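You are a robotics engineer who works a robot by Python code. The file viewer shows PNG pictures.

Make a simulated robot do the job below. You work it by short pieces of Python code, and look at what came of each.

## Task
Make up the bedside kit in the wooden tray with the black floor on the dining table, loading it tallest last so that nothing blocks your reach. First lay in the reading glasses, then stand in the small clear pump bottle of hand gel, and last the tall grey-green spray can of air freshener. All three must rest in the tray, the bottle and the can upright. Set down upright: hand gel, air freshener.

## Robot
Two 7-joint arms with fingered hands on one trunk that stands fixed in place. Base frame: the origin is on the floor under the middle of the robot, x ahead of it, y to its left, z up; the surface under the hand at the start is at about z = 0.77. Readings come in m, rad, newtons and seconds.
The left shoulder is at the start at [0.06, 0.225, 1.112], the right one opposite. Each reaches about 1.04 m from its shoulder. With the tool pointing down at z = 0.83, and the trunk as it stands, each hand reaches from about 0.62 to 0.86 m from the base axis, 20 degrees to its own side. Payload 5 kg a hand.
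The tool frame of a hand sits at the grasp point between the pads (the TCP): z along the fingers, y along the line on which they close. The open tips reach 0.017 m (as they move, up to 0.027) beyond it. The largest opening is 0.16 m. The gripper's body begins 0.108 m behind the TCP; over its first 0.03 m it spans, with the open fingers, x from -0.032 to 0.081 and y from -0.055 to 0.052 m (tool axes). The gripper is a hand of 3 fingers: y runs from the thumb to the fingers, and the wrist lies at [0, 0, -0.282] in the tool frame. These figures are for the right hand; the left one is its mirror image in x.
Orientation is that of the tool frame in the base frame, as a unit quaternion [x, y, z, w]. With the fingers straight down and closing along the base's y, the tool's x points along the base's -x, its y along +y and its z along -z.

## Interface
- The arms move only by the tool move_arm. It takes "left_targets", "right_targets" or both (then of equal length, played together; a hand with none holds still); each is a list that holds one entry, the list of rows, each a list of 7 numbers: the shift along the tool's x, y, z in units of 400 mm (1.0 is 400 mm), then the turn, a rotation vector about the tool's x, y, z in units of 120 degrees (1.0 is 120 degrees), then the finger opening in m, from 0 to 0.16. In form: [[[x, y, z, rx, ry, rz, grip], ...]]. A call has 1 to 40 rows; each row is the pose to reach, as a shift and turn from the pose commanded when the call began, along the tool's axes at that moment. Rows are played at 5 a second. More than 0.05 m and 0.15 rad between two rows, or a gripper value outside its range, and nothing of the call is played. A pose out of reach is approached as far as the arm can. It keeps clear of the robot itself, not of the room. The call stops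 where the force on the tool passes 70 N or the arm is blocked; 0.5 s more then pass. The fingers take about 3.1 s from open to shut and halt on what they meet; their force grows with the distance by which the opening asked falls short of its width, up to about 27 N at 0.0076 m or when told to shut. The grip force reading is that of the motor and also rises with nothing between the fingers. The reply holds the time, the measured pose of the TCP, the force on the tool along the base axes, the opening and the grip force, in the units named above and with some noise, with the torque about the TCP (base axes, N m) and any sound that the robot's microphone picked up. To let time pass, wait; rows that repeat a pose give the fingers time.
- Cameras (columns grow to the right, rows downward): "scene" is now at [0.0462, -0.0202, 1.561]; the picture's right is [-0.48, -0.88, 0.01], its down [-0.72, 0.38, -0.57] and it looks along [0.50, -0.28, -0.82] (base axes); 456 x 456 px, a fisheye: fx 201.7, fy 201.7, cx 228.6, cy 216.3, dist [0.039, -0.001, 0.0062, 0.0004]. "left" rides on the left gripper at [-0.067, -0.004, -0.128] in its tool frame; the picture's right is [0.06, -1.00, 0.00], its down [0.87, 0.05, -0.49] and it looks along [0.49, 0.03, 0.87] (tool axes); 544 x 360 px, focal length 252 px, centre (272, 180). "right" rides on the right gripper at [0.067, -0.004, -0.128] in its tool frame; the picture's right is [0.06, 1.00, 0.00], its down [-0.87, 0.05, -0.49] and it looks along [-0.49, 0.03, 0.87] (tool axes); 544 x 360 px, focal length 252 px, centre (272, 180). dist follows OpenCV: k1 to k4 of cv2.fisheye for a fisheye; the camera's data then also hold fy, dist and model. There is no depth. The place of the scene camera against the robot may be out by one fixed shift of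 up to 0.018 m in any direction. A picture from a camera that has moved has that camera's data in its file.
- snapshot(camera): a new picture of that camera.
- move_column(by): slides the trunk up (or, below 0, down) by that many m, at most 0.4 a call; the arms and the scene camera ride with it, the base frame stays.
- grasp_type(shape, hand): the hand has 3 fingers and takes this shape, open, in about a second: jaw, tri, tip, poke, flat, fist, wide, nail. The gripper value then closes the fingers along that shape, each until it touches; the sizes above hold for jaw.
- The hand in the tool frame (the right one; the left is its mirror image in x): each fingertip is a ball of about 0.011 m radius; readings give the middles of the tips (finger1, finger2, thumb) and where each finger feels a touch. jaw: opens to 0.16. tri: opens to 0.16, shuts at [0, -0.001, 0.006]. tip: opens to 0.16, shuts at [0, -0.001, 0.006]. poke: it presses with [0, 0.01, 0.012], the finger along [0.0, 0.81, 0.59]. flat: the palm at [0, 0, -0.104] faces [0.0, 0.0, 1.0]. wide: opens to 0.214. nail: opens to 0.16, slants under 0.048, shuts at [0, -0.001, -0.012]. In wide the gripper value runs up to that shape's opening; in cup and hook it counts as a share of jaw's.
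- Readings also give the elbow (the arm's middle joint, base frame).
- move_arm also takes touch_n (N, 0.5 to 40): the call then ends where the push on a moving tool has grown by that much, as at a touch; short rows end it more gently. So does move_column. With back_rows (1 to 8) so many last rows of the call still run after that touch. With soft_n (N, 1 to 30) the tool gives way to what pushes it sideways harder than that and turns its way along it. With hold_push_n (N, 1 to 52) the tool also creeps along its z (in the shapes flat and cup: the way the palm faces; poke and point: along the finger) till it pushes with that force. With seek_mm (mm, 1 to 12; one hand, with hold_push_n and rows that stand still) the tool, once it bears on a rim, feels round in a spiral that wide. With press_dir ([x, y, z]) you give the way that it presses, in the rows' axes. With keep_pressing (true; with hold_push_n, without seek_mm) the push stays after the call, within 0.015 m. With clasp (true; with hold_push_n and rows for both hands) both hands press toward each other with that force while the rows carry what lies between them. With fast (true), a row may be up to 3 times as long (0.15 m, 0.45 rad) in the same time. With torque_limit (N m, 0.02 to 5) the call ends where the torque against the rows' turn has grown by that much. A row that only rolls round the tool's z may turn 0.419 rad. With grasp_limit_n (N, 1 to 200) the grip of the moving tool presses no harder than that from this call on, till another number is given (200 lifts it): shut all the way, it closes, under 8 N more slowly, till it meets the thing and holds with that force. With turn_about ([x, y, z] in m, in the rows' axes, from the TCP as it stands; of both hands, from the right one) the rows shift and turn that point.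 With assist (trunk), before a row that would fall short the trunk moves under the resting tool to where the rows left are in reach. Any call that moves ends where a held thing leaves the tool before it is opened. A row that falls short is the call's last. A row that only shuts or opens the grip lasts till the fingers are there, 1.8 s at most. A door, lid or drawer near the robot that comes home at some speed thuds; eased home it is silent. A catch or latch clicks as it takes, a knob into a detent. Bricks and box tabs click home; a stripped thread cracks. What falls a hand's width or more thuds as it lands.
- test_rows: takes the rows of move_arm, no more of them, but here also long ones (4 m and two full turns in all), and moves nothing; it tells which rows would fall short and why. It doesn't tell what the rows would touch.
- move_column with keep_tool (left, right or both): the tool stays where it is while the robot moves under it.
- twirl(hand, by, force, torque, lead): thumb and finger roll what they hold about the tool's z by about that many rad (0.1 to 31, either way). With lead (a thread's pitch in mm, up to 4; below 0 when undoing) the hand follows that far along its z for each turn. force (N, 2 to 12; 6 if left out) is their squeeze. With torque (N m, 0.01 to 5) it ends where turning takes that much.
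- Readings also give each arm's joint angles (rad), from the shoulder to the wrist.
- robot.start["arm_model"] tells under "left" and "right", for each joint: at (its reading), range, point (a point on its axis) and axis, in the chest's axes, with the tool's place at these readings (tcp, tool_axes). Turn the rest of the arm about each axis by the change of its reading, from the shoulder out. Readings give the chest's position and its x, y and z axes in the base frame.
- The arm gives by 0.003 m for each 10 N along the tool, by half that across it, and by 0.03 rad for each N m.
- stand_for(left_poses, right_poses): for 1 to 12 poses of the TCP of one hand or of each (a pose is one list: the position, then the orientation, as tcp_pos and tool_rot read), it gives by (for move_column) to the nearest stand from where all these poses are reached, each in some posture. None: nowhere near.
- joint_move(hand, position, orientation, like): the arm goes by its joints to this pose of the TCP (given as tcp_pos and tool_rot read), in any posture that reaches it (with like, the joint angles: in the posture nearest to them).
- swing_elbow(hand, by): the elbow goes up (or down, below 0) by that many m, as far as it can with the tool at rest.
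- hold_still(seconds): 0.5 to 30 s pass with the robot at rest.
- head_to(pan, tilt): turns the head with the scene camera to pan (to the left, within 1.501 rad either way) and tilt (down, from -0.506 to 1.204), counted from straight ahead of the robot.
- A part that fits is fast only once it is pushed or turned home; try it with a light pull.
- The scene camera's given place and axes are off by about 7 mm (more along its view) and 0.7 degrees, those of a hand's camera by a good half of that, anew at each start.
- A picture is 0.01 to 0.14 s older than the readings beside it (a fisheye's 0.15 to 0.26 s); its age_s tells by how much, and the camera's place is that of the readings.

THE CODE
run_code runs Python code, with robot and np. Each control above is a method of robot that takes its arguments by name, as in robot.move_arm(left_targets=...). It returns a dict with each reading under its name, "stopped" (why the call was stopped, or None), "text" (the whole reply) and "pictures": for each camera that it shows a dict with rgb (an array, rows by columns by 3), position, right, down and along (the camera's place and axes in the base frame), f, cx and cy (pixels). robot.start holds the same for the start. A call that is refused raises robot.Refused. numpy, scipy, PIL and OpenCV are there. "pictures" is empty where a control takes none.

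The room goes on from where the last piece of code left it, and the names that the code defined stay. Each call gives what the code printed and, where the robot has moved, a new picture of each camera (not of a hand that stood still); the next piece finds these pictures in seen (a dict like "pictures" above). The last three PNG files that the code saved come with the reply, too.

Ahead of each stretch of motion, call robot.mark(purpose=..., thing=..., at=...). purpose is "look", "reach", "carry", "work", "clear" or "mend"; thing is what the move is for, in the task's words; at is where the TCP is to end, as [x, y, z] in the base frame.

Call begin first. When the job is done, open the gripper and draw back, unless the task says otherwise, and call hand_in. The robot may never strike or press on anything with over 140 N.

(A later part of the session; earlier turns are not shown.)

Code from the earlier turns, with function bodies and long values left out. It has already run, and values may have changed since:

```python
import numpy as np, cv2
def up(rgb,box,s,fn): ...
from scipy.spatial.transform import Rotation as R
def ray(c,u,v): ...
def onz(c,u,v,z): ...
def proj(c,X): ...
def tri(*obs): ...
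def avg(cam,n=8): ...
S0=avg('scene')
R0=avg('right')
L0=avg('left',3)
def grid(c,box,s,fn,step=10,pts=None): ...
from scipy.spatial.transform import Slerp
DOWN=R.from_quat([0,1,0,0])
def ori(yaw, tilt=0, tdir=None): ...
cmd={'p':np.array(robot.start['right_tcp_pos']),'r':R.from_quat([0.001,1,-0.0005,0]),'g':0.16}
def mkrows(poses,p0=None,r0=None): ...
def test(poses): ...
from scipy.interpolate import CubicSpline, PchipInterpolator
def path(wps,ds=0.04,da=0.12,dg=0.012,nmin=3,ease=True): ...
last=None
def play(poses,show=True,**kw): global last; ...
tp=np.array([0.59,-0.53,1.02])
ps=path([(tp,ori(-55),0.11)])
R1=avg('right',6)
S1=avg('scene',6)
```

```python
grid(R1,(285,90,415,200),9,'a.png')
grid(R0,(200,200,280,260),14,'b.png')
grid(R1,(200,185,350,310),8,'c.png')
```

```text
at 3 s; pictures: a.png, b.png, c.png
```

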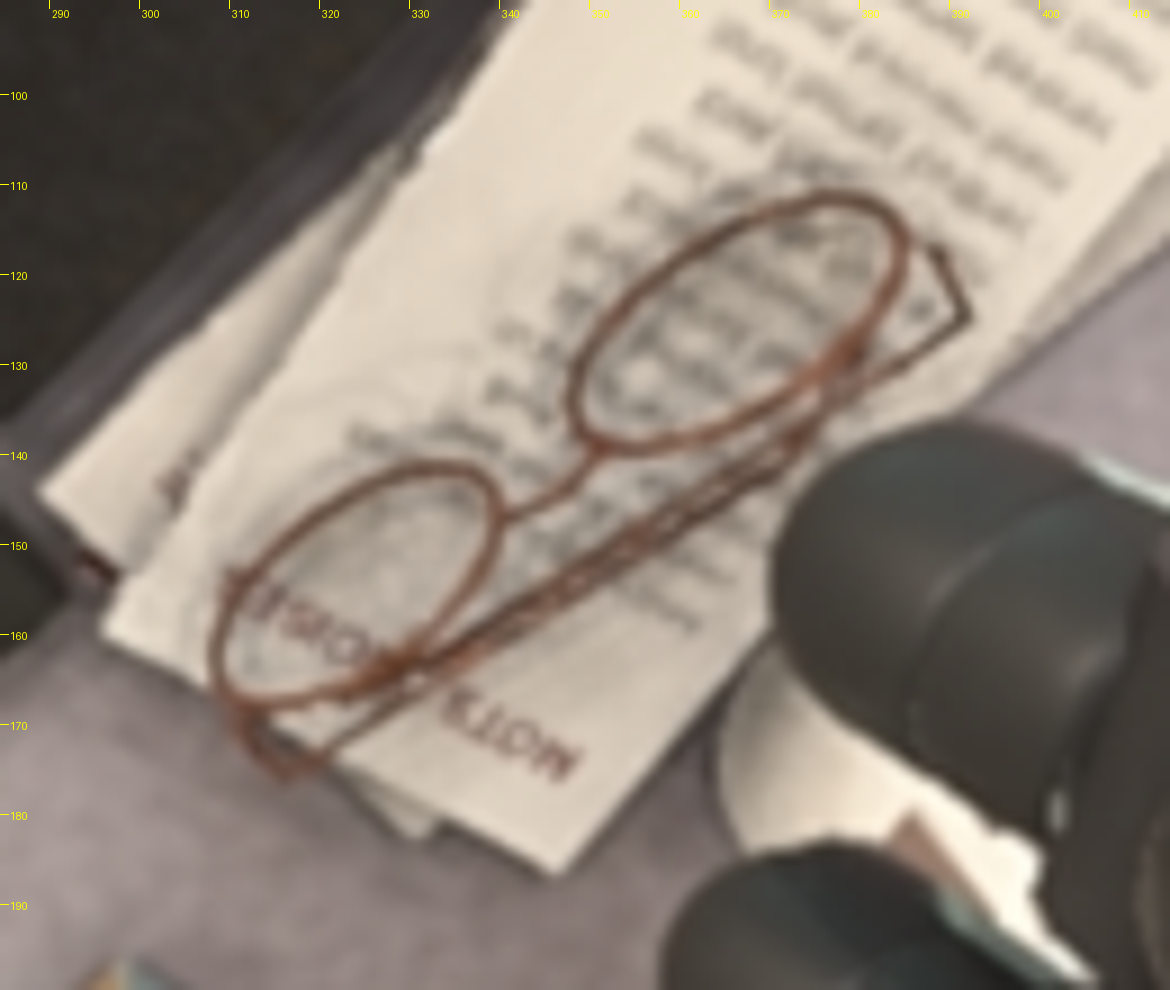

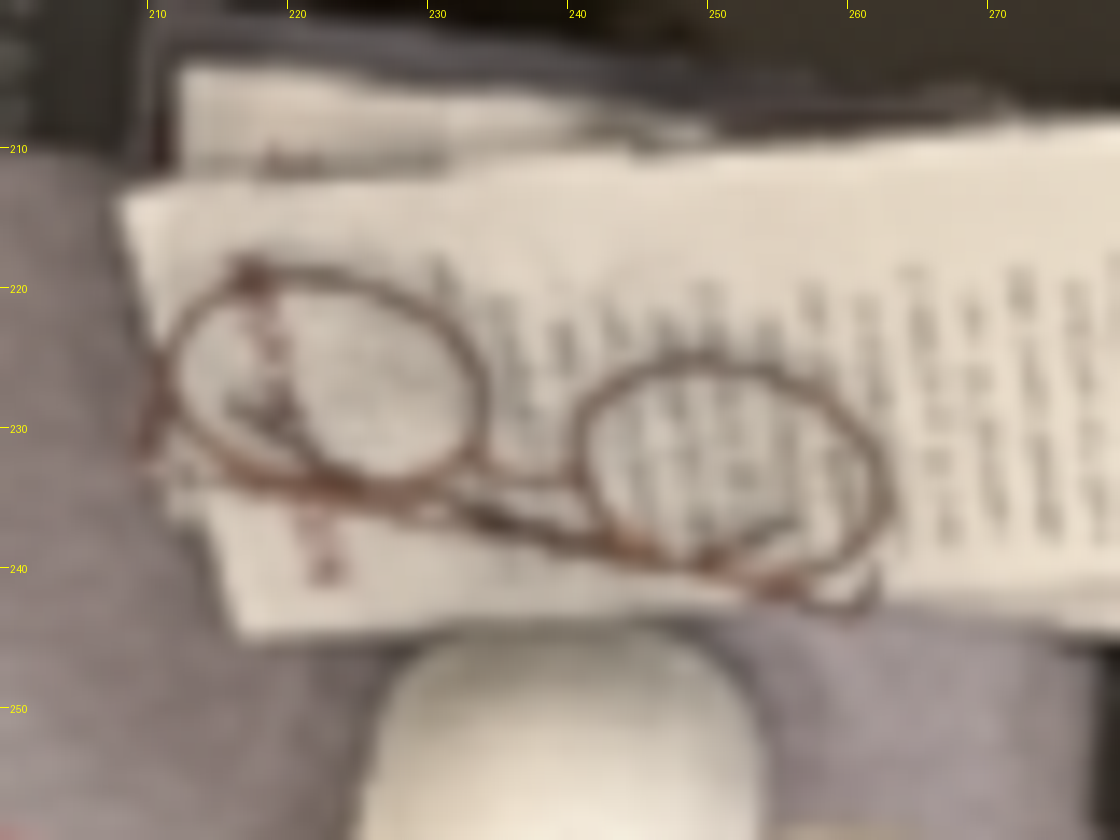

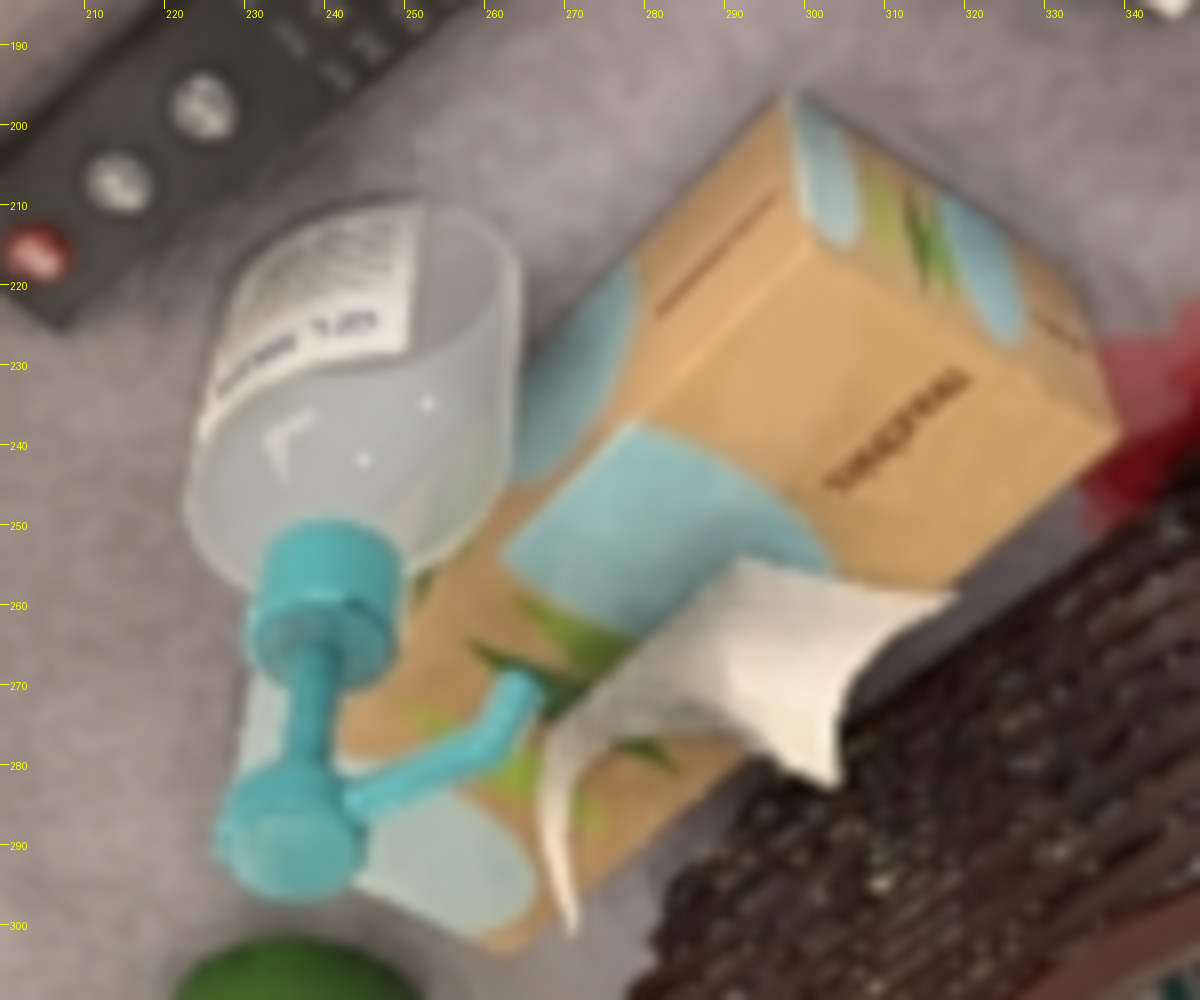

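```python
pr={'paper c1':((208,213.3),(295.7,159.7)),'paper c2':((216.5,245),(346.3,186.8)),'paper c3':((289,207.5),(378.5,38.5)),'paper c4':((291.3,240),(435.3,80.3)),
'bridge R':((233.3,232),(340.5,146.8)),'bridge L':((241.3,233.5),(351,139.5)),
'lensR ctr':((222.7,226.7),(324,154.5)),'lensL ctr':((252,233),(366.5,125.3)),
'hinge R':((210,231.5),(316.5,175.3)),'temple end L':((261,243),(392.2,124.7)),'temple tip L':((261.8,240),(388.3,116.8)),
'hinge L':((256,241.5),(379.5,127.5)),
'btn1':((285,255),(450.5,111.3)),'btn2':((295.5,255.5),(469.5,95)),'b3':((148.7,194.5),(225,197.7)),'b4':((136,192.5),(214.3,207.3)),
'label corner':((147,224),(250.5,228.5)),'label corner b':((155,212),(252.5,210.5)),'collar':((125,237),(240.3,258)),'spout':((137.5,260),(264.7,270)),
'box top corner':((186,241),(301,215)),'box top c2':((187,267),(339.5,238.7)),'box bot':((189,227),(298.3,195.7)),'tissue tip':((168.5,273.5),(319.5,259)),'tissue tip2':((148,279.5),(304.5,283)),
'phone c':((286,179.5),(332,7)),'tray fr out':((34,159),(125,250.5))}
for k,(a,b) in pr.items(): print(k,*tri((R0,*a),(R1,*b)))
grid(S1,(225,110,325,200),11,'a.png')
```

```text
paper c1 [ 0.6829 -0.5896  0.784 ] [0.0003, 0.0003]
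paper c2 [ 0.7806 -0.5738  0.7863] [0.0002, 0.0002]
paper c3 [ 0.6536 -0.3999  0.7848] [0.0001, 0.0001]
paper c4 [ 0.7493 -0.3855  0.7889] [0.0, 0.0]
bridge R [ 0.7052 -0.5253  0.8196] [0.0003, 0.0003]
bridge L [ 0.7088 -0.508   0.8193] [0.0012, 0.0012]
lensR ctr [ 0.7007 -0.5508  0.8083] [0.0003, 0.0003]
lensL ctr [ 0.7155 -0.4829  0.8083] [0.0001, 0.0001]
hinge R [ 0.7141 -0.5809  0.8118] [0.0005, 0.0005]
temple end L [ 0.7374 -0.4607  0.8168] [0.0003, 0.0003]
temple tip L [ 0.7201 -0.4585  0.8255] [0.0004, 0.0004]
hinge L [ 0.7194 -0.4731  0.8315] [0.0012, 0.0012]
btn1 [ 0.8006 -0.3967  0.7904] [0.0003, 0.0003]
btn2 [ 0.7993 -0.3692  0.792 ] [0.0008, 0.0008]
b3 [ 0.6341 -0.7166  0.7897] [0.0002, 0.0002]
b4 [ 0.6303 -0.744   0.7904] [0.0003, 0.0003]
label corner [ 0.6923 -0.7181  0.8227] [0.0012, 0.0012]
label corner b [ 0.6908 -0.7165  0.7785] [0.0003, 0.0003]
collar [ 0.6982 -0.7487  0.8607] [0.0012, 0.0012]
spout [ 0.7139 -0.7041  0.9062] [0.0007, 0.0007]
box top corner [ 0.7312 -0.6361  0.8323] [0.0048, 0.0048]
box top c2 [ 0.8232 -0.642   0.8236] [0.0004, 0.0004]
box bot [ 0.736  -0.6422  0.7744] [0.0002, 0.0002]
tissue tip [ 0.7842 -0.6626  0.877 ] [0.0002, 0.0002]
tissue tip2 [ 0.7875 -0.7021  0.8928] [0.0003, 0.0003]
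phone c [ 0.5859 -0.4117  0.7739] [0.0006, 0.0006]
tray fr out [ 0.5504 -0.9187  0.808 ] [0.0009, 0.0009]
at 3 s; pictures: a.png
```

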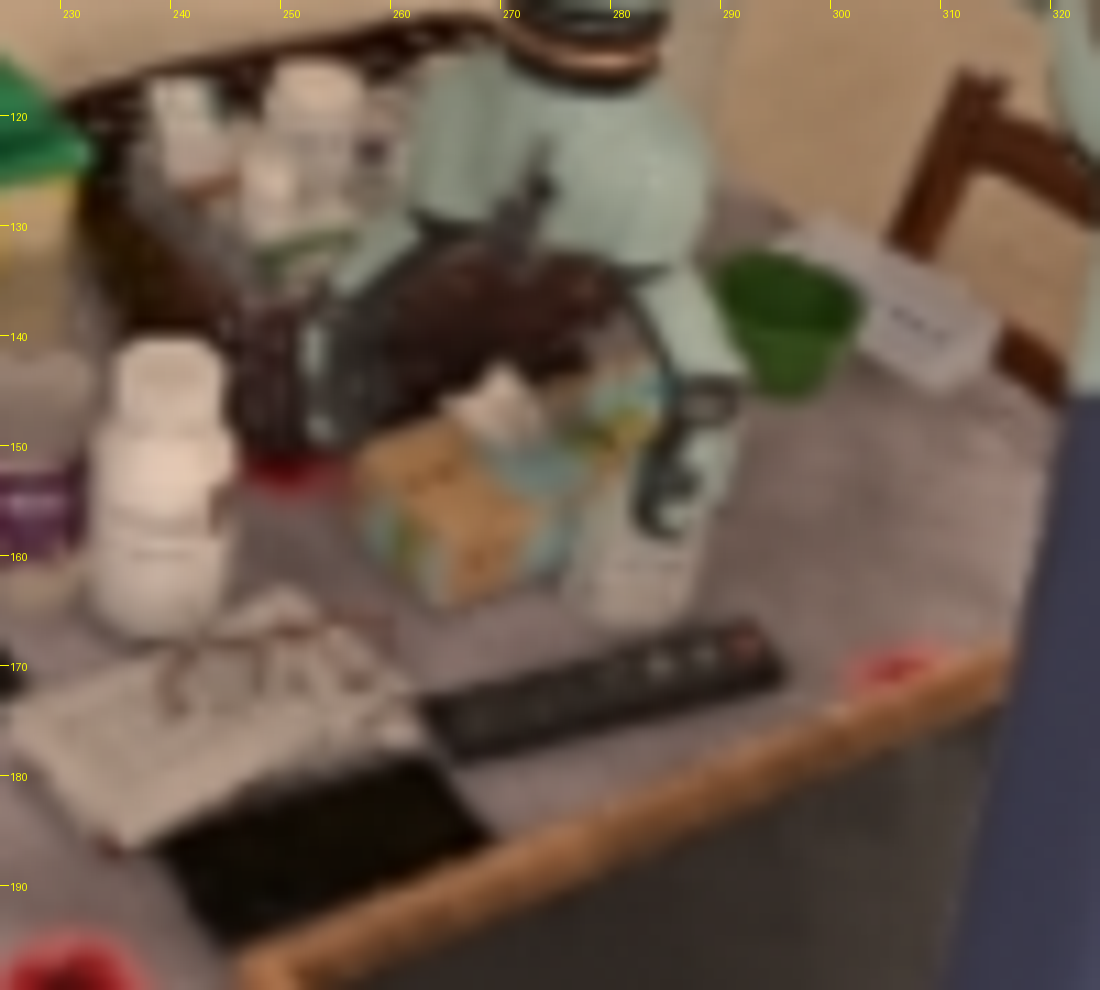

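```python
from scipy.optimize import least_squares
from scipy.ndimage import map_coordinates, gaussian_filter
def px(box,s,pts): return np.array([[box[0]+x/s-.5,box[1]+y/s-.5] for x,y in pts])
l1R=px((285,90),9,[(218,660),(235,590),(300,530),(380,478),(440,466),(485,482),(498,530),(460,595),(410,650),(330,692),(250,706)])
l1L=px((285,90),9,[(572,400),(600,325),(670,262),(760,213),(840,198),(890,218),(902,260),(870,325),(790,393),(700,437),(620,451)])
l0R=px((200,200),14,[(172,375),(200,310),(290,275),(380,293),(450,335),(482,400),(460,465),(380,497),(290,485),(210,440)])
l0L=px((200,200),14,[(580,445),(610,390),(700,365),(790,385),(860,430),(883,495),(850,555),(790,575),(640,550),(595,505)])
def model(x,side,n=400):
    c=x[:3];yaw,lean,a,b,sep=x[3:8]
    u=np.array([np.sin(yaw),np.cos(yaw),0]);nn=np.array([np.cos(yaw),-np.sin(yaw),0]);w=np.cos(lean)*np.array([0,0,1])+np.sin(lean)*nn
    t=np.linspace(0,2*np.pi,n)[:,None]
    return c+side*sep*u+a*np.cos(t)*u+b*np.sin(t)*w
def res(x):
    o=[]
    for cam,pts,s in [(R1,l1R,-1),(R1,l1L,1),(R0,l0R,-1),(R0,l0L,1)]:
        m=proj(cam,model(x,s,1500)); o+=list(np.min(np.linalg.norm(pts[:,None]-m[None],axis=2),1))
    return o
f=least_squares(res,[.708,-.517,.808,.21,.3,.026,.02,.035],diff_step=1e-3);print(f.x,np.degrees(f.x[3:5]),np.mean(f.fun))
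gx=f.x
# temple lines by plane intersection
def line3(c1,a1,b1,c2,a2,b2):
    p,d1=ray(c2,*a2);_,d2=ray(c2,*b2);n=np.cross(d1,d2)
    out=[]
    for q in (a1,b1):
        o,d=ray(c1,*q);out.append(o+d*((p-o)@n)/(d@n))
    return out
print('temple low',line3(R1,(392,124.7),(330,163),R0,(261,243),(233.5,236)))
print('temple hi',line3(R1,(371,141.5),(330,165),R0,(250,240),(220,234.5)))
print('white cap',tri((R0,232.8,304),(S0,239.6,143.5)))
for uv in [(364,172),(368,161),(369,184)]:print(onz(R1,*uv,.775))
for uv in [(227,252),(240,244.5),(253,252)]:print(onz(R0,*uv,.775))
```

```text
[ 0.706  -0.5169  0.8112  0.2122  0.2462  0.026   0.0207  0.034 ] [12.158 14.107] 0.20263285651467758
temple low [array([ 0.7369, -0.4612,  0.8172]), array([ 0.714 , -0.5534,  0.8147])]
temple hi [array([ 0.7417, -0.4949,  0.8026]), array([ 0.7126, -0.554 ,  0.822 ])]
white cap (array([ 0.8204, -0.5151,  0.9268]), [0.0059, 0.0059])
[ 0.7897 -0.5388  0.775 ]
[ 0.7793 -0.5212  0.775 ]
[ 0.8141 -0.549   0.775 ]
[ 0.815  -0.5496  0.775 ]
[ 0.786 -0.515  0.775]
[ 0.8106 -0.4806  0.775 ]
at 3 s; pictures: none, as the robot has not moved
```

```python
rg=ori(-102,6,-12); zg=rg.apply([0,0,1])
G=np.array([0.7155,-0.519,0.812])
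pre=G-zg*0.065
ps=path([(np.array([0.685,-0.52,0.945]),ori(-92,5,-12),0.068),(pre,rg,0.056)])
print(test(ps))
robot.mark(purpose='reach',thing='reading glasses',at=G.tolist())
play(ps)
R2=avg('right',6);S2=avg('scene',4)
m=np.r_[model(gx,1,30),model(gx,-1,30)]
grid(R2,(120,0,440,300),4,'c.png',10,proj(R2,m))
grid(S2,(205,100,305,200),10,'a.png')
```

```text
every row is in reach
right fingertips at the last pose, as now bent (base frame): [[0.776, -0.518, 0.876], [0.77, -0.547, 0.876], [0.644, -0.505, 0.863]]
clock: 5.8
right_tcp_pos: [0.7092, -0.5194, 0.8754]
right_tool_rot: [0.775, 0.629, 0.031, 0.041]
right_force: [-0.6, 0.0, -0.1]
right_wrist_torque: [0.0, -0.01, 0.02]
right_grip_width: 0.0538
right_grip_force: 0.1
right_shape: jaw
right_fingertips: [[0.0143, 0.0378, 0.0063], [-0.0156, 0.0385, 0.0062], [0.0002, -0.0374, 0.0042]]
right_joint angles: [0.482, 0.883, 0.136, 1.058, -0.792, 1.185, -0.328]
right_elbow: [0.3616, -0.4438, 1.2727]
right joints allow a turn about the tool's z of: [4.363, -2.793]
trunk travel left (down, up): [-0.5, 0.09]
rows 10 err [ 0.0003 -0.0018 -0.0012] 0.0045
at 6 s; pictures: scene, right, c.png, a.png
```

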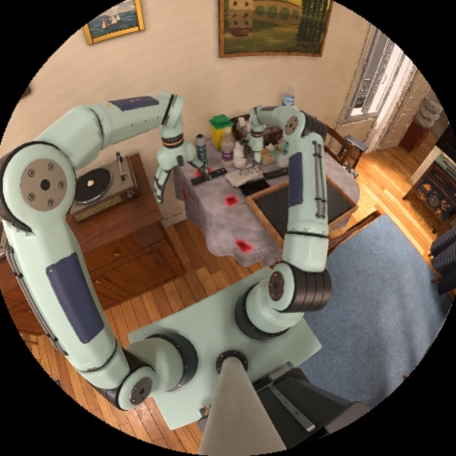

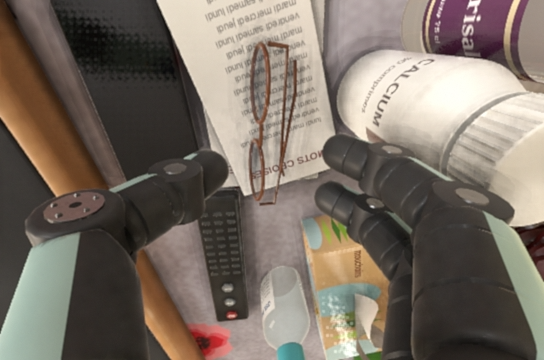

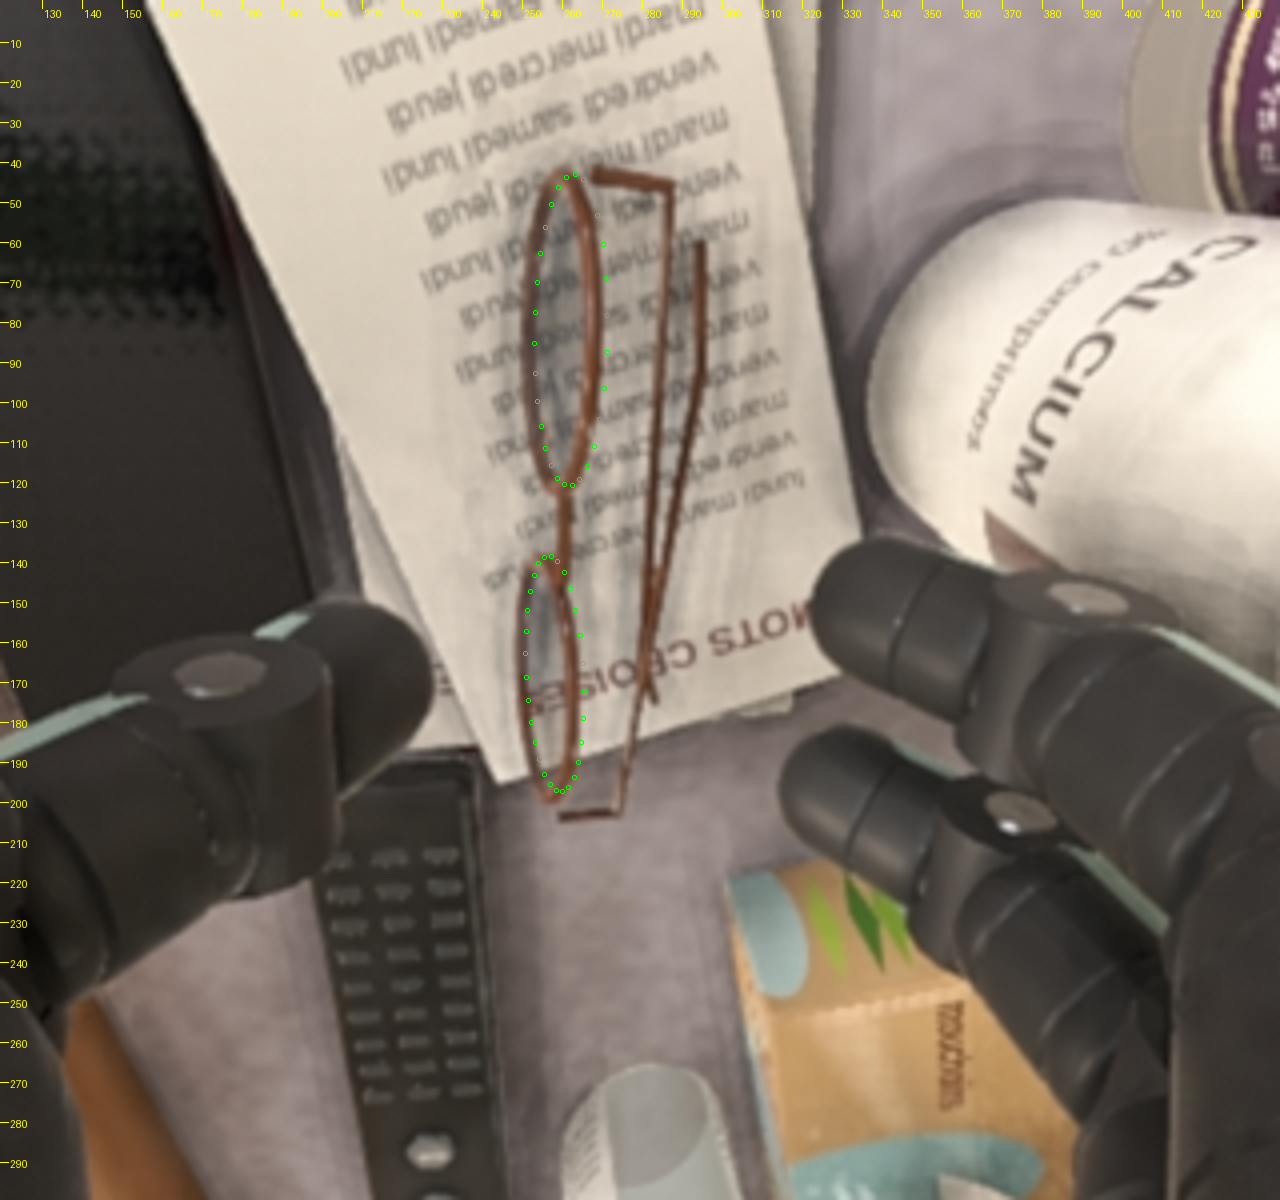

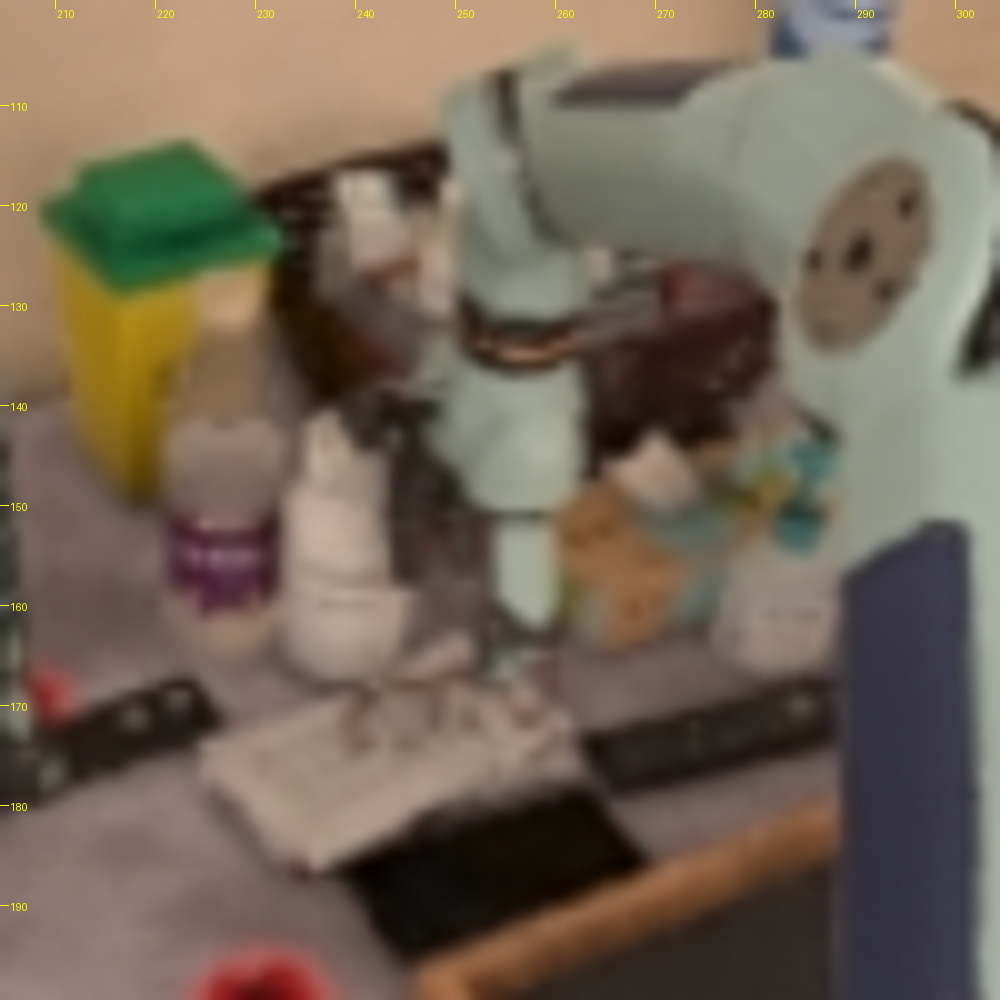

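```python
for k,(a,b,c) in {'hinge R':((316.5,175.3),(274.3,202),(210,231.5)),'hinge L':((392.2,124.7),(286.3,45.5),(261,243)),'endpiece L':((388.3,116.8),(267.5,42.5),None),'bridge R':((340.5,146.8),(259.5,140),(233.3,232)),'bridge L':((351,139.5),(260.5,121),(241.3,233.5)),
   'paper c1':((295.7,159.7),(243,195),(208,213.3)),'red':((204,216.5),(233,314),None),'tip L':((372,141),(294,59),None)}.items():
    o=[(R1,*a),(R2,*b)]+([(R0,*c)] if c else []);print(k,*tri(*o))
pts=np.array([onz(R2,u,v,.817) for u,v in [(260,130),(281.5,130),(285,130),(283,110),(289,110),(280,150),(282.5,150)]])
print((pts-G)@rg.as_matrix())
print('white cap',onz(R2,492,165,.926),onz(R2,336,100,.775))
```

```text
hinge R [ 0.7081 -0.5788  0.8209] [0.0015, 0.0011, 0.0018]
hinge L [ 0.7326 -0.461   0.823 ] [0.0012, 0.0005, 0.0009]
endpiece L [ 0.7204 -0.4579  0.825 ] [0.0001, 0.0001]
bridge R [ 0.7054 -0.5245  0.8184] [0.0013, 0.0022, 0.001]
bridge L [ 0.7082 -0.5077  0.8199] [0.0015, 0.0006, 0.001]
paper c1 [ 0.6794 -0.5878  0.7896] [0.0014, 0.0008, 0.0007]
red [ 0.627  -0.7727  0.7908] [0.0003, 0.0003]
tip L [ 0.7424 -0.483   0.798 ] [0.0109, 0.0109]
[[ 0.0022 -0.0091 -0.006 ]
 [ 0.0027  0.0073 -0.0043]
 [ 0.0028  0.01   -0.004 ]
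 [ 0.0179  0.0071 -0.0043]
 [ 0.0181  0.0116 -0.0038]
 [-0.0138  0.0075 -0.0042]
 [-0.0138  0.0095 -0.004 ]]
white cap [ 0.7894 -0.5063  0.926 ] [ 0.7791 -0.5137  0.775 ]
at 6 s; pictures: none, as the robot has not moved
```

```python
G=np.array([0.7158,-0.5175,0.8175])
robot.mark(purpose='reach',thing='reading glasses',at=G.tolist())
play(path([(G,rg,0.046)],ds=0.025,nmin=4))
play([(G,rg,0.0)]*3,grasp_limit_n=6)
R3=avg('right',3)
grid(R3,(140,0,420,300),4,'c.png',10)
```

```text
clock: 7.2
right_tcp_pos: [0.715, -0.5188, 0.8162]
right_tool_rot: [0.775, 0.63, 0.031, 0.041]
right_force: [-0.8, 0.0, 0.5]
right_wrist_torque: [0.0, -0.03, 0.02]
right_grip_width: 0.0408
right_grip_force: 0.0
right_shape: jaw
right_fingertips: [[0.0149, 0.0287, 0.0056], [-0.0152, 0.0285, 0.0062], [0.0001, -0.0278, 0.0038]]
right_joint angles: [0.497, 0.976, 0.129, 1.033, -0.78, 1.096, -0.293]
right_elbow: [0.3745, -0.4476, 1.2369]
right joints allow a turn about the tool's z of: [4.189, -2.793]
trunk travel left (down, up): [-0.5, 0.09]
rows 5 err [-0.0008 -0.0013 -0.0013] 0.0054
clock: 9.4
right_tcp_pos: [0.715, -0.5187, 0.8166]
right_tool_rot: [0.775, 0.63, 0.031, 0.042]
right_force: [0.2, 0.4, 0.5]
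right_mean force: [-0.04, -0.05, 0.29]
right_wrist_torque: [0.02, 0.02, -0.04]
right_grip_width: 0.016
right_grip_force: 5.4
right_shape: jaw
right_fingertips: [[0.015, 0.0185, 0.008], [-0.015, 0.0187, 0.0058], [-0.0002, -0.0215, 0.0052]]
right_touch: [[0.0144, 0.0086, 0.0076], [-0.0155, 0.0083, 0.0075], [0.0001, -0.0133, 0.0078]]
right_joint angles: [0.497, 0.976, 0.127, 1.033, -0.78, 1.098, -0.295]
right_elbow: [0.3731, -0.4465, 1.2383]
right joints allow a turn about the tool's z of: [4.189, -2.793]
trunk travel left (down, up): [-0.5, 0.09]
rows 3 err [-0.0008 -0.0012 -0.0009] 0.006
at 9 s; pictures: scene, right, c.png
```

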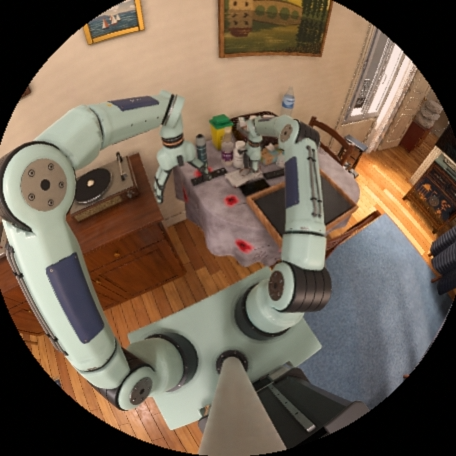

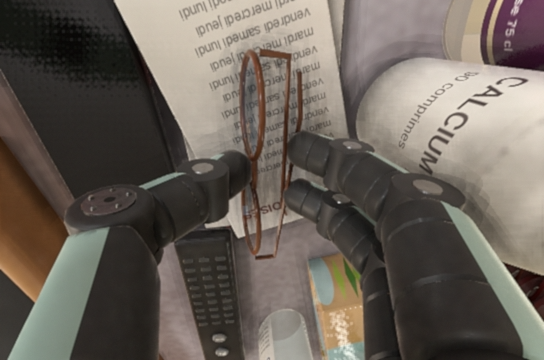

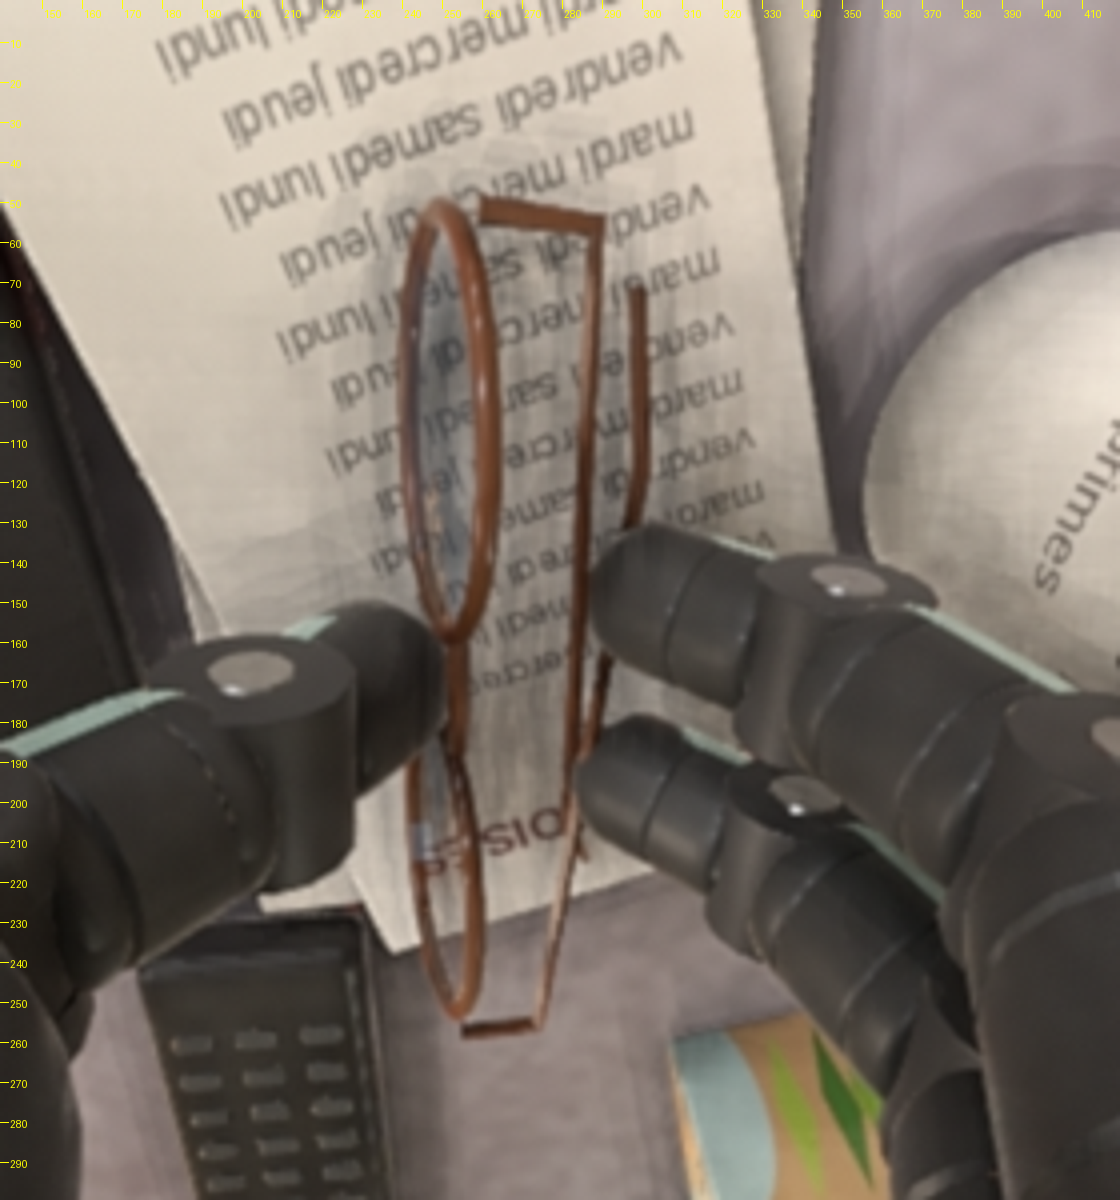

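```python
grid(R1,(160,0,320,170),6,'a.png')
for z in (.77,.78,.79,.80):
    print(z,onz(L0,500,71.7,z),onz(L0,540,69.3,z),onz(R0,265,159,z),onz(R0,150,152.5,z))
for nm,p,r in [('gel pl',(0.45,-0.81,0.84),ori(-40,45)),('can pl',(0.45,-0.66,0.92),ori(-45,70)),('can pl2',(0.45,-0.66,0.92),ori(-30,60))]:
    print(nm,test([(p,r,0.1)]))
```

```text
0.77 [ 0.5199 -0.4581  0.77  ] [ 0.5196 -0.5188  0.77  ] [ 0.5403 -0.4614  0.77  ] [ 0.5402 -0.7056  0.77  ]
0.78 [ 0.5215 -0.4498  0.78  ] [ 0.5212 -0.5091  0.78  ] [ 0.5357 -0.4613  0.78  ] [ 0.5356 -0.7006  0.78  ]
0.79 [ 0.5231 -0.4416  0.79  ] [ 0.5228 -0.4994  0.79  ] [ 0.5311 -0.4612  0.79  ] [ 0.531  -0.6956  0.79  ]
0.8 [ 0.5247 -0.4333  0.8   ] [ 0.5244 -0.4897  0.8   ] [ 0.5265 -0.4612  0.8   ] [ 0.5263 -0.6906  0.8   ]
gel pl every row is in reach
right fingertips at the last pose, as now bent (base frame): [[0.457, -0.794, 0.823], [0.473, -0.808, 0.845], [0.439, -0.831, 0.835]]
can pl every row is in reach
right fingertips at the last pose, as now bent (base frame): [[0.464, -0.65, 0.902], [0.47, -0.656, 0.93], [0.438, -0.68, 0.917]]
can pl2 every row is in reach
right fingertips at the last pose, as now bent (base frame): [[0.458, -0.645, 0.902], [0.47, -0.652, 0.928], [0.443, -0.683, 0.916]]
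at 9 s; pictures: scene, a.png
```

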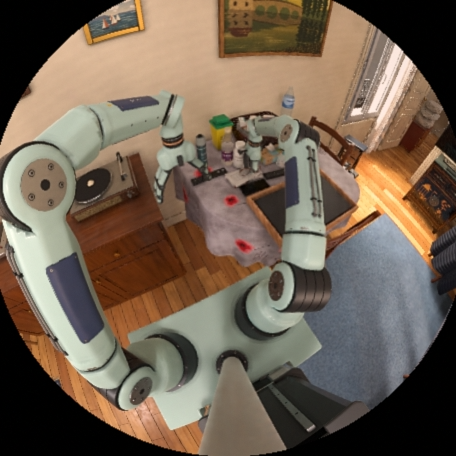

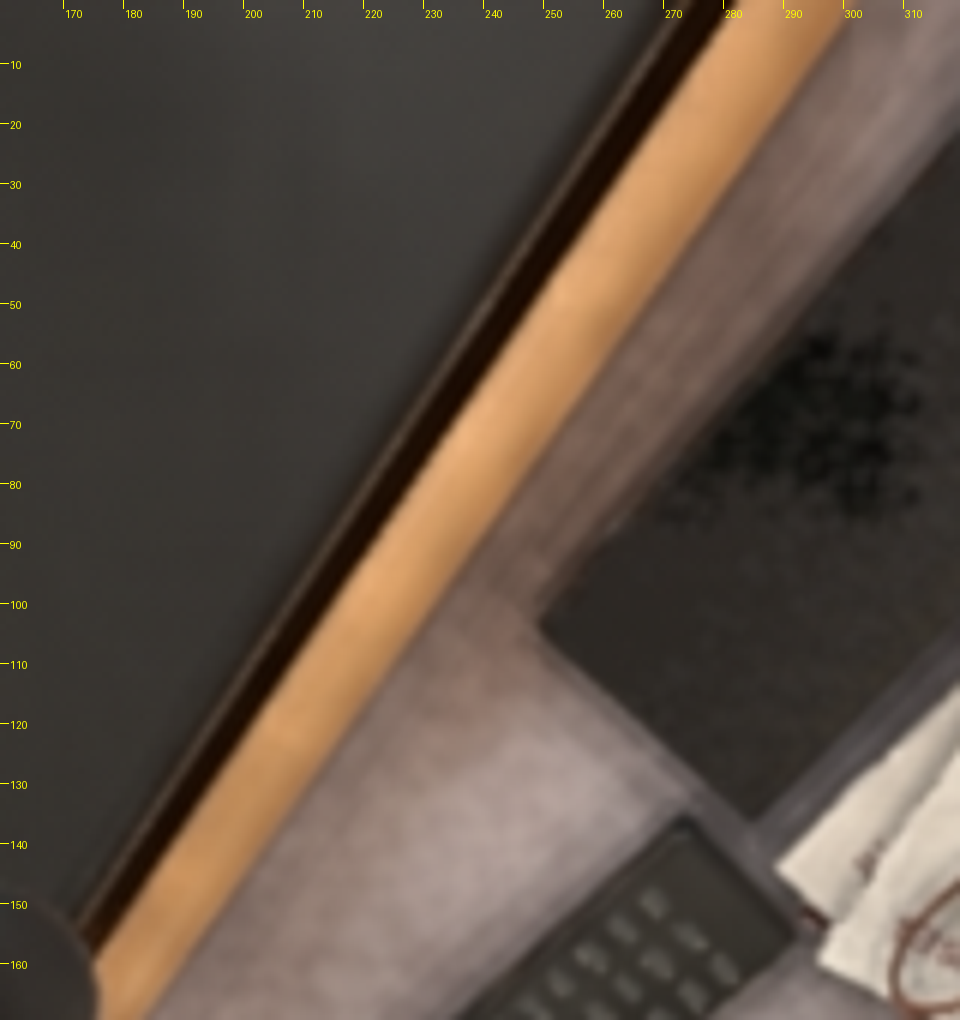

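```python
rp=ori(-90,6,0)
PG=np.array([0.43,-0.505,0.825])
robot.mark(purpose='carry',thing='reading glasses',at=PG.tolist())
ps=path([(G-zg*0.045,rg,0.0),(np.array([0.66,-0.515,0.895]),ori(-100,6,-10),0.0),(np.array([0.48,-0.507,0.895]),ori(-91,6,-1),0.0),(np.array([0.43,-0.505,0.848]),rp,0.0)],ds=0.033)
play(ps)
R4=avg('right',4)
grid(R4,(0,0,544,360),2.5,'c.png',20)
```

```text
clock: 12.4
right_tcp_pos: [0.4292, -0.5055, 0.8468]
right_tool_rot: [0.705, 0.707, 0.036, 0.037]
right_force: [-0.9, 0.0, -0.3]
right_wrist_torque: [-0.03, 0.01, 0.0]
right_grip_width: 0.0161
right_grip_force: 5.4
right_shape: jaw
right_fingertips: [[0.0159, 0.0174, 0.007], [-0.015, 0.0187, 0.0058], [-0.0002, -0.0215, 0.0052]]
right_touch: [[0.0154, 0.0096, 0.0091], [-0.015, 0.0092, 0.0077], [0.0, -0.0126, 0.0081]]
right_joint angles: [0.791, 0.387, 0.129, 2.08, -0.719, 0.517, -0.325]
right_elbow: [0.1948, -0.4696, 1.3989]
right joints allow a turn about the tool's z of: [5.236, -2.967]
trunk travel left (down, up): [-0.5, 0.09]
rows 13 err [-0.0008 -0.0005 -0.0012] 0.0035
at 12 s; pictures: scene, right, c.png
```

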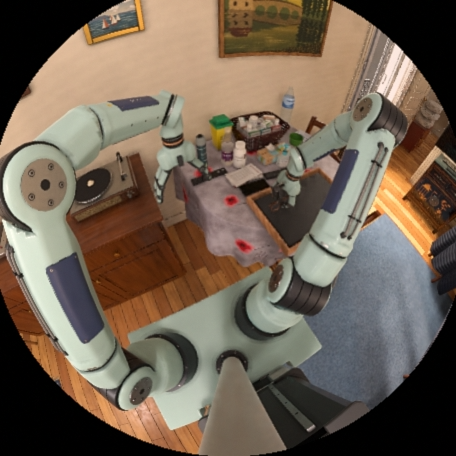

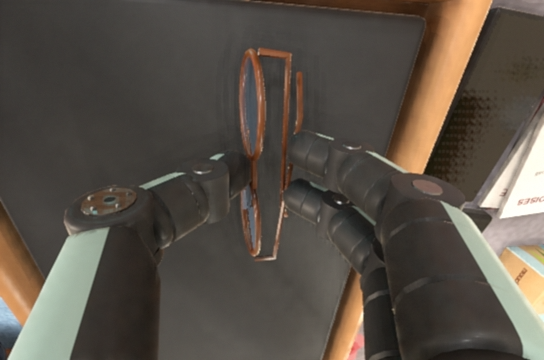

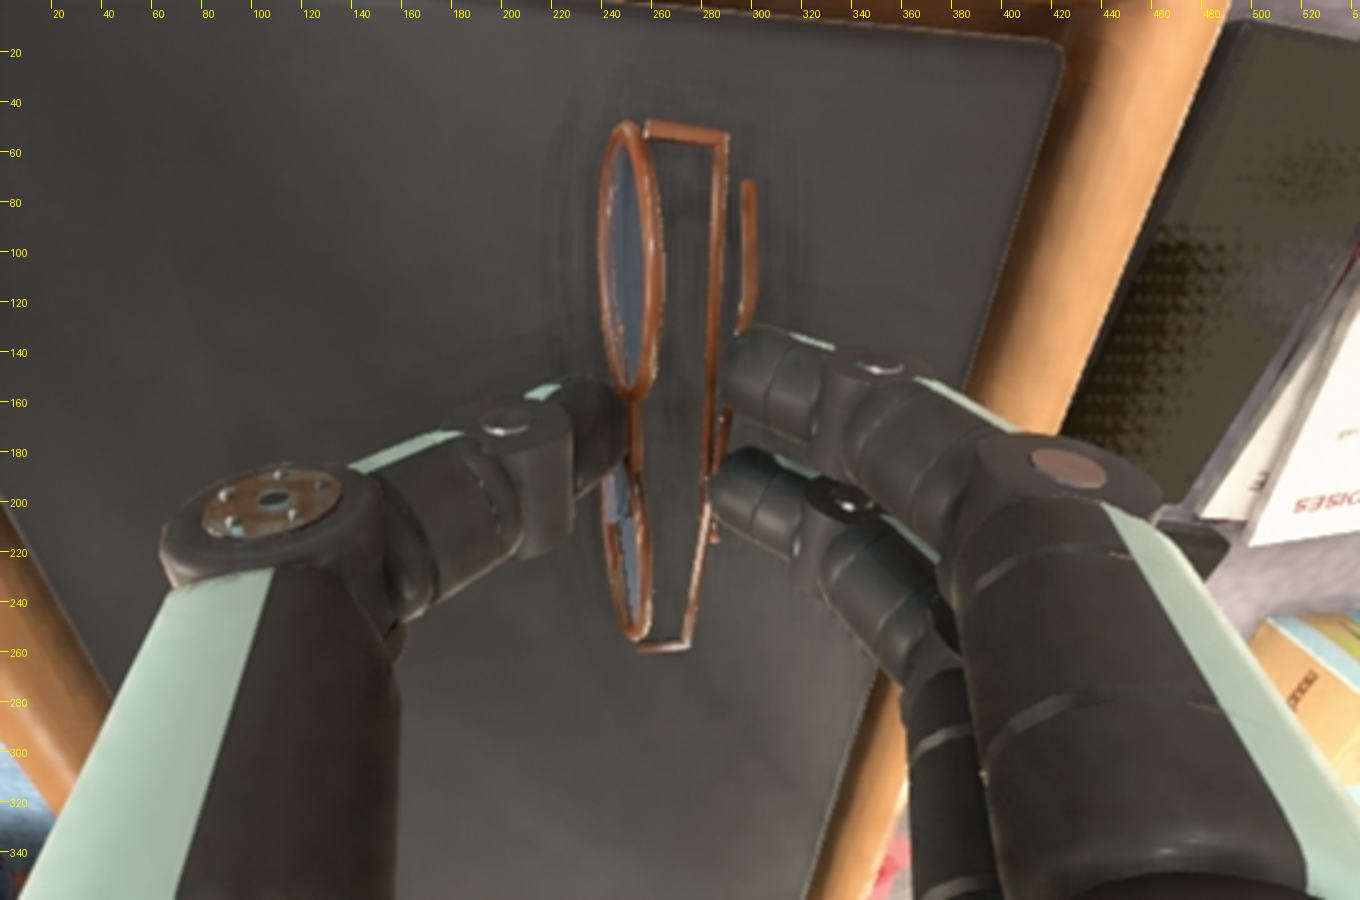

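```python
print(tri((R4,425,16),(R0,283,159.5)))
for z in (.78,.79,.80): print(z,onz(R4,386,155,z),onz(R4,425,16,z),onz(R1,218,80,z),onz(R4,40,270,z))
robot.mark(purpose='carry',thing='reading glasses',at=[0.43,-0.515,0.822])
ps=[(np.array([0.43,-0.505-min(0.01,(0.848-z)*0.8),z]),rp,0.0) for z in np.arange(0.844,0.800,-0.004)]
r=play(ps,touch_n=1.5)
```

```text
(array([ 0.5297, -0.4221,  0.7899]), [0.0021, 0.0021])
0.78 [ 0.5389 -0.5222  0.78  ] [ 0.5357 -0.419   0.78  ] [ 0.5229 -0.5672  0.78  ] [ 0.2173 -0.6508  0.78  ]
0.79 [ 0.5323 -0.5178  0.79  ] [ 0.5292 -0.42    0.79  ] [ 0.5236 -0.5648  0.79  ] [ 0.2274 -0.6398  0.79  ]
0.8 [ 0.5257 -0.5135  0.8   ] [ 0.5228 -0.421   0.8   ] [ 0.5243 -0.5625  0.8   ] [ 0.2375 -0.6288  0.8   ]
clock: 14.0
right_tcp_pos: [0.4307, -0.5165, 0.8318]
right_tool_rot: [0.705, 0.707, 0.036, 0.037]
right_force: [-0.2, -0.4, 0.7]
right_wrist_torque: [0.03, 0.06, -0.01]
right_grip_width: 0.0161
right_grip_force: 5.7
right_shape: jaw
right_fingertips: [[0.0159, 0.0174, 0.007], [-0.015, 0.0187, 0.0058], [-0.0002, -0.0215, 0.0052]]
right_touch: [[0.015, 0.0096, 0.0076], [-0.015, 0.0081, 0.0083], [-0.0005, -0.0132, 0.008]]
right_joint angles: [0.806, 0.428, 0.122, 2.053, -0.721, 0.497, -0.333]
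right_elbow: [0.2036, -0.4804, 1.3919]
right joints allow a turn about the tool's z of: [5.236, -2.967]
trunk travel left (down, up): [-0.5, 0.09]
stopped in row 5 (right hand): the force on the tool changed by as much as was asked; the commanded pose now lies on the row's line, as far along as the tool got
rows 11 err [ 0.0007 -0.0015  0.0278] 0.0035
at 14 s; pictures: scene, right
```

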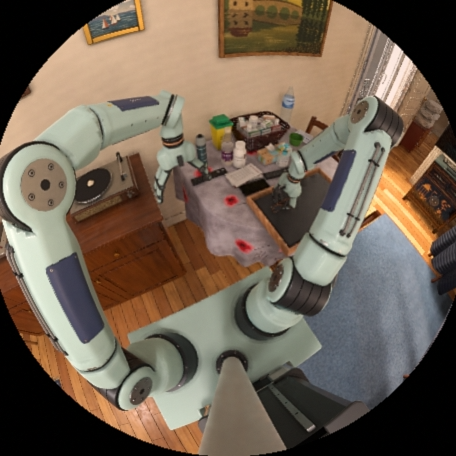

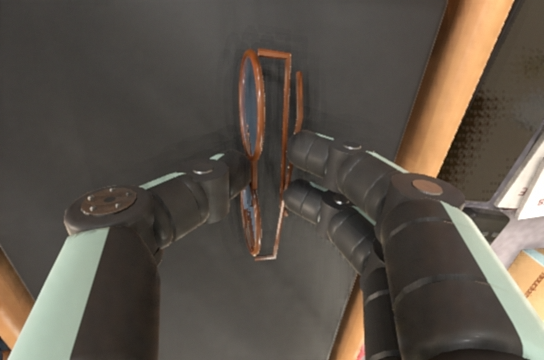

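```python
grid(R2,(240,250,340,360),8,'a.png')
grid(R0,(105,190,175,270),12,'b.png')
```

```text
at 14 s; pictures: a.png, b.png
```

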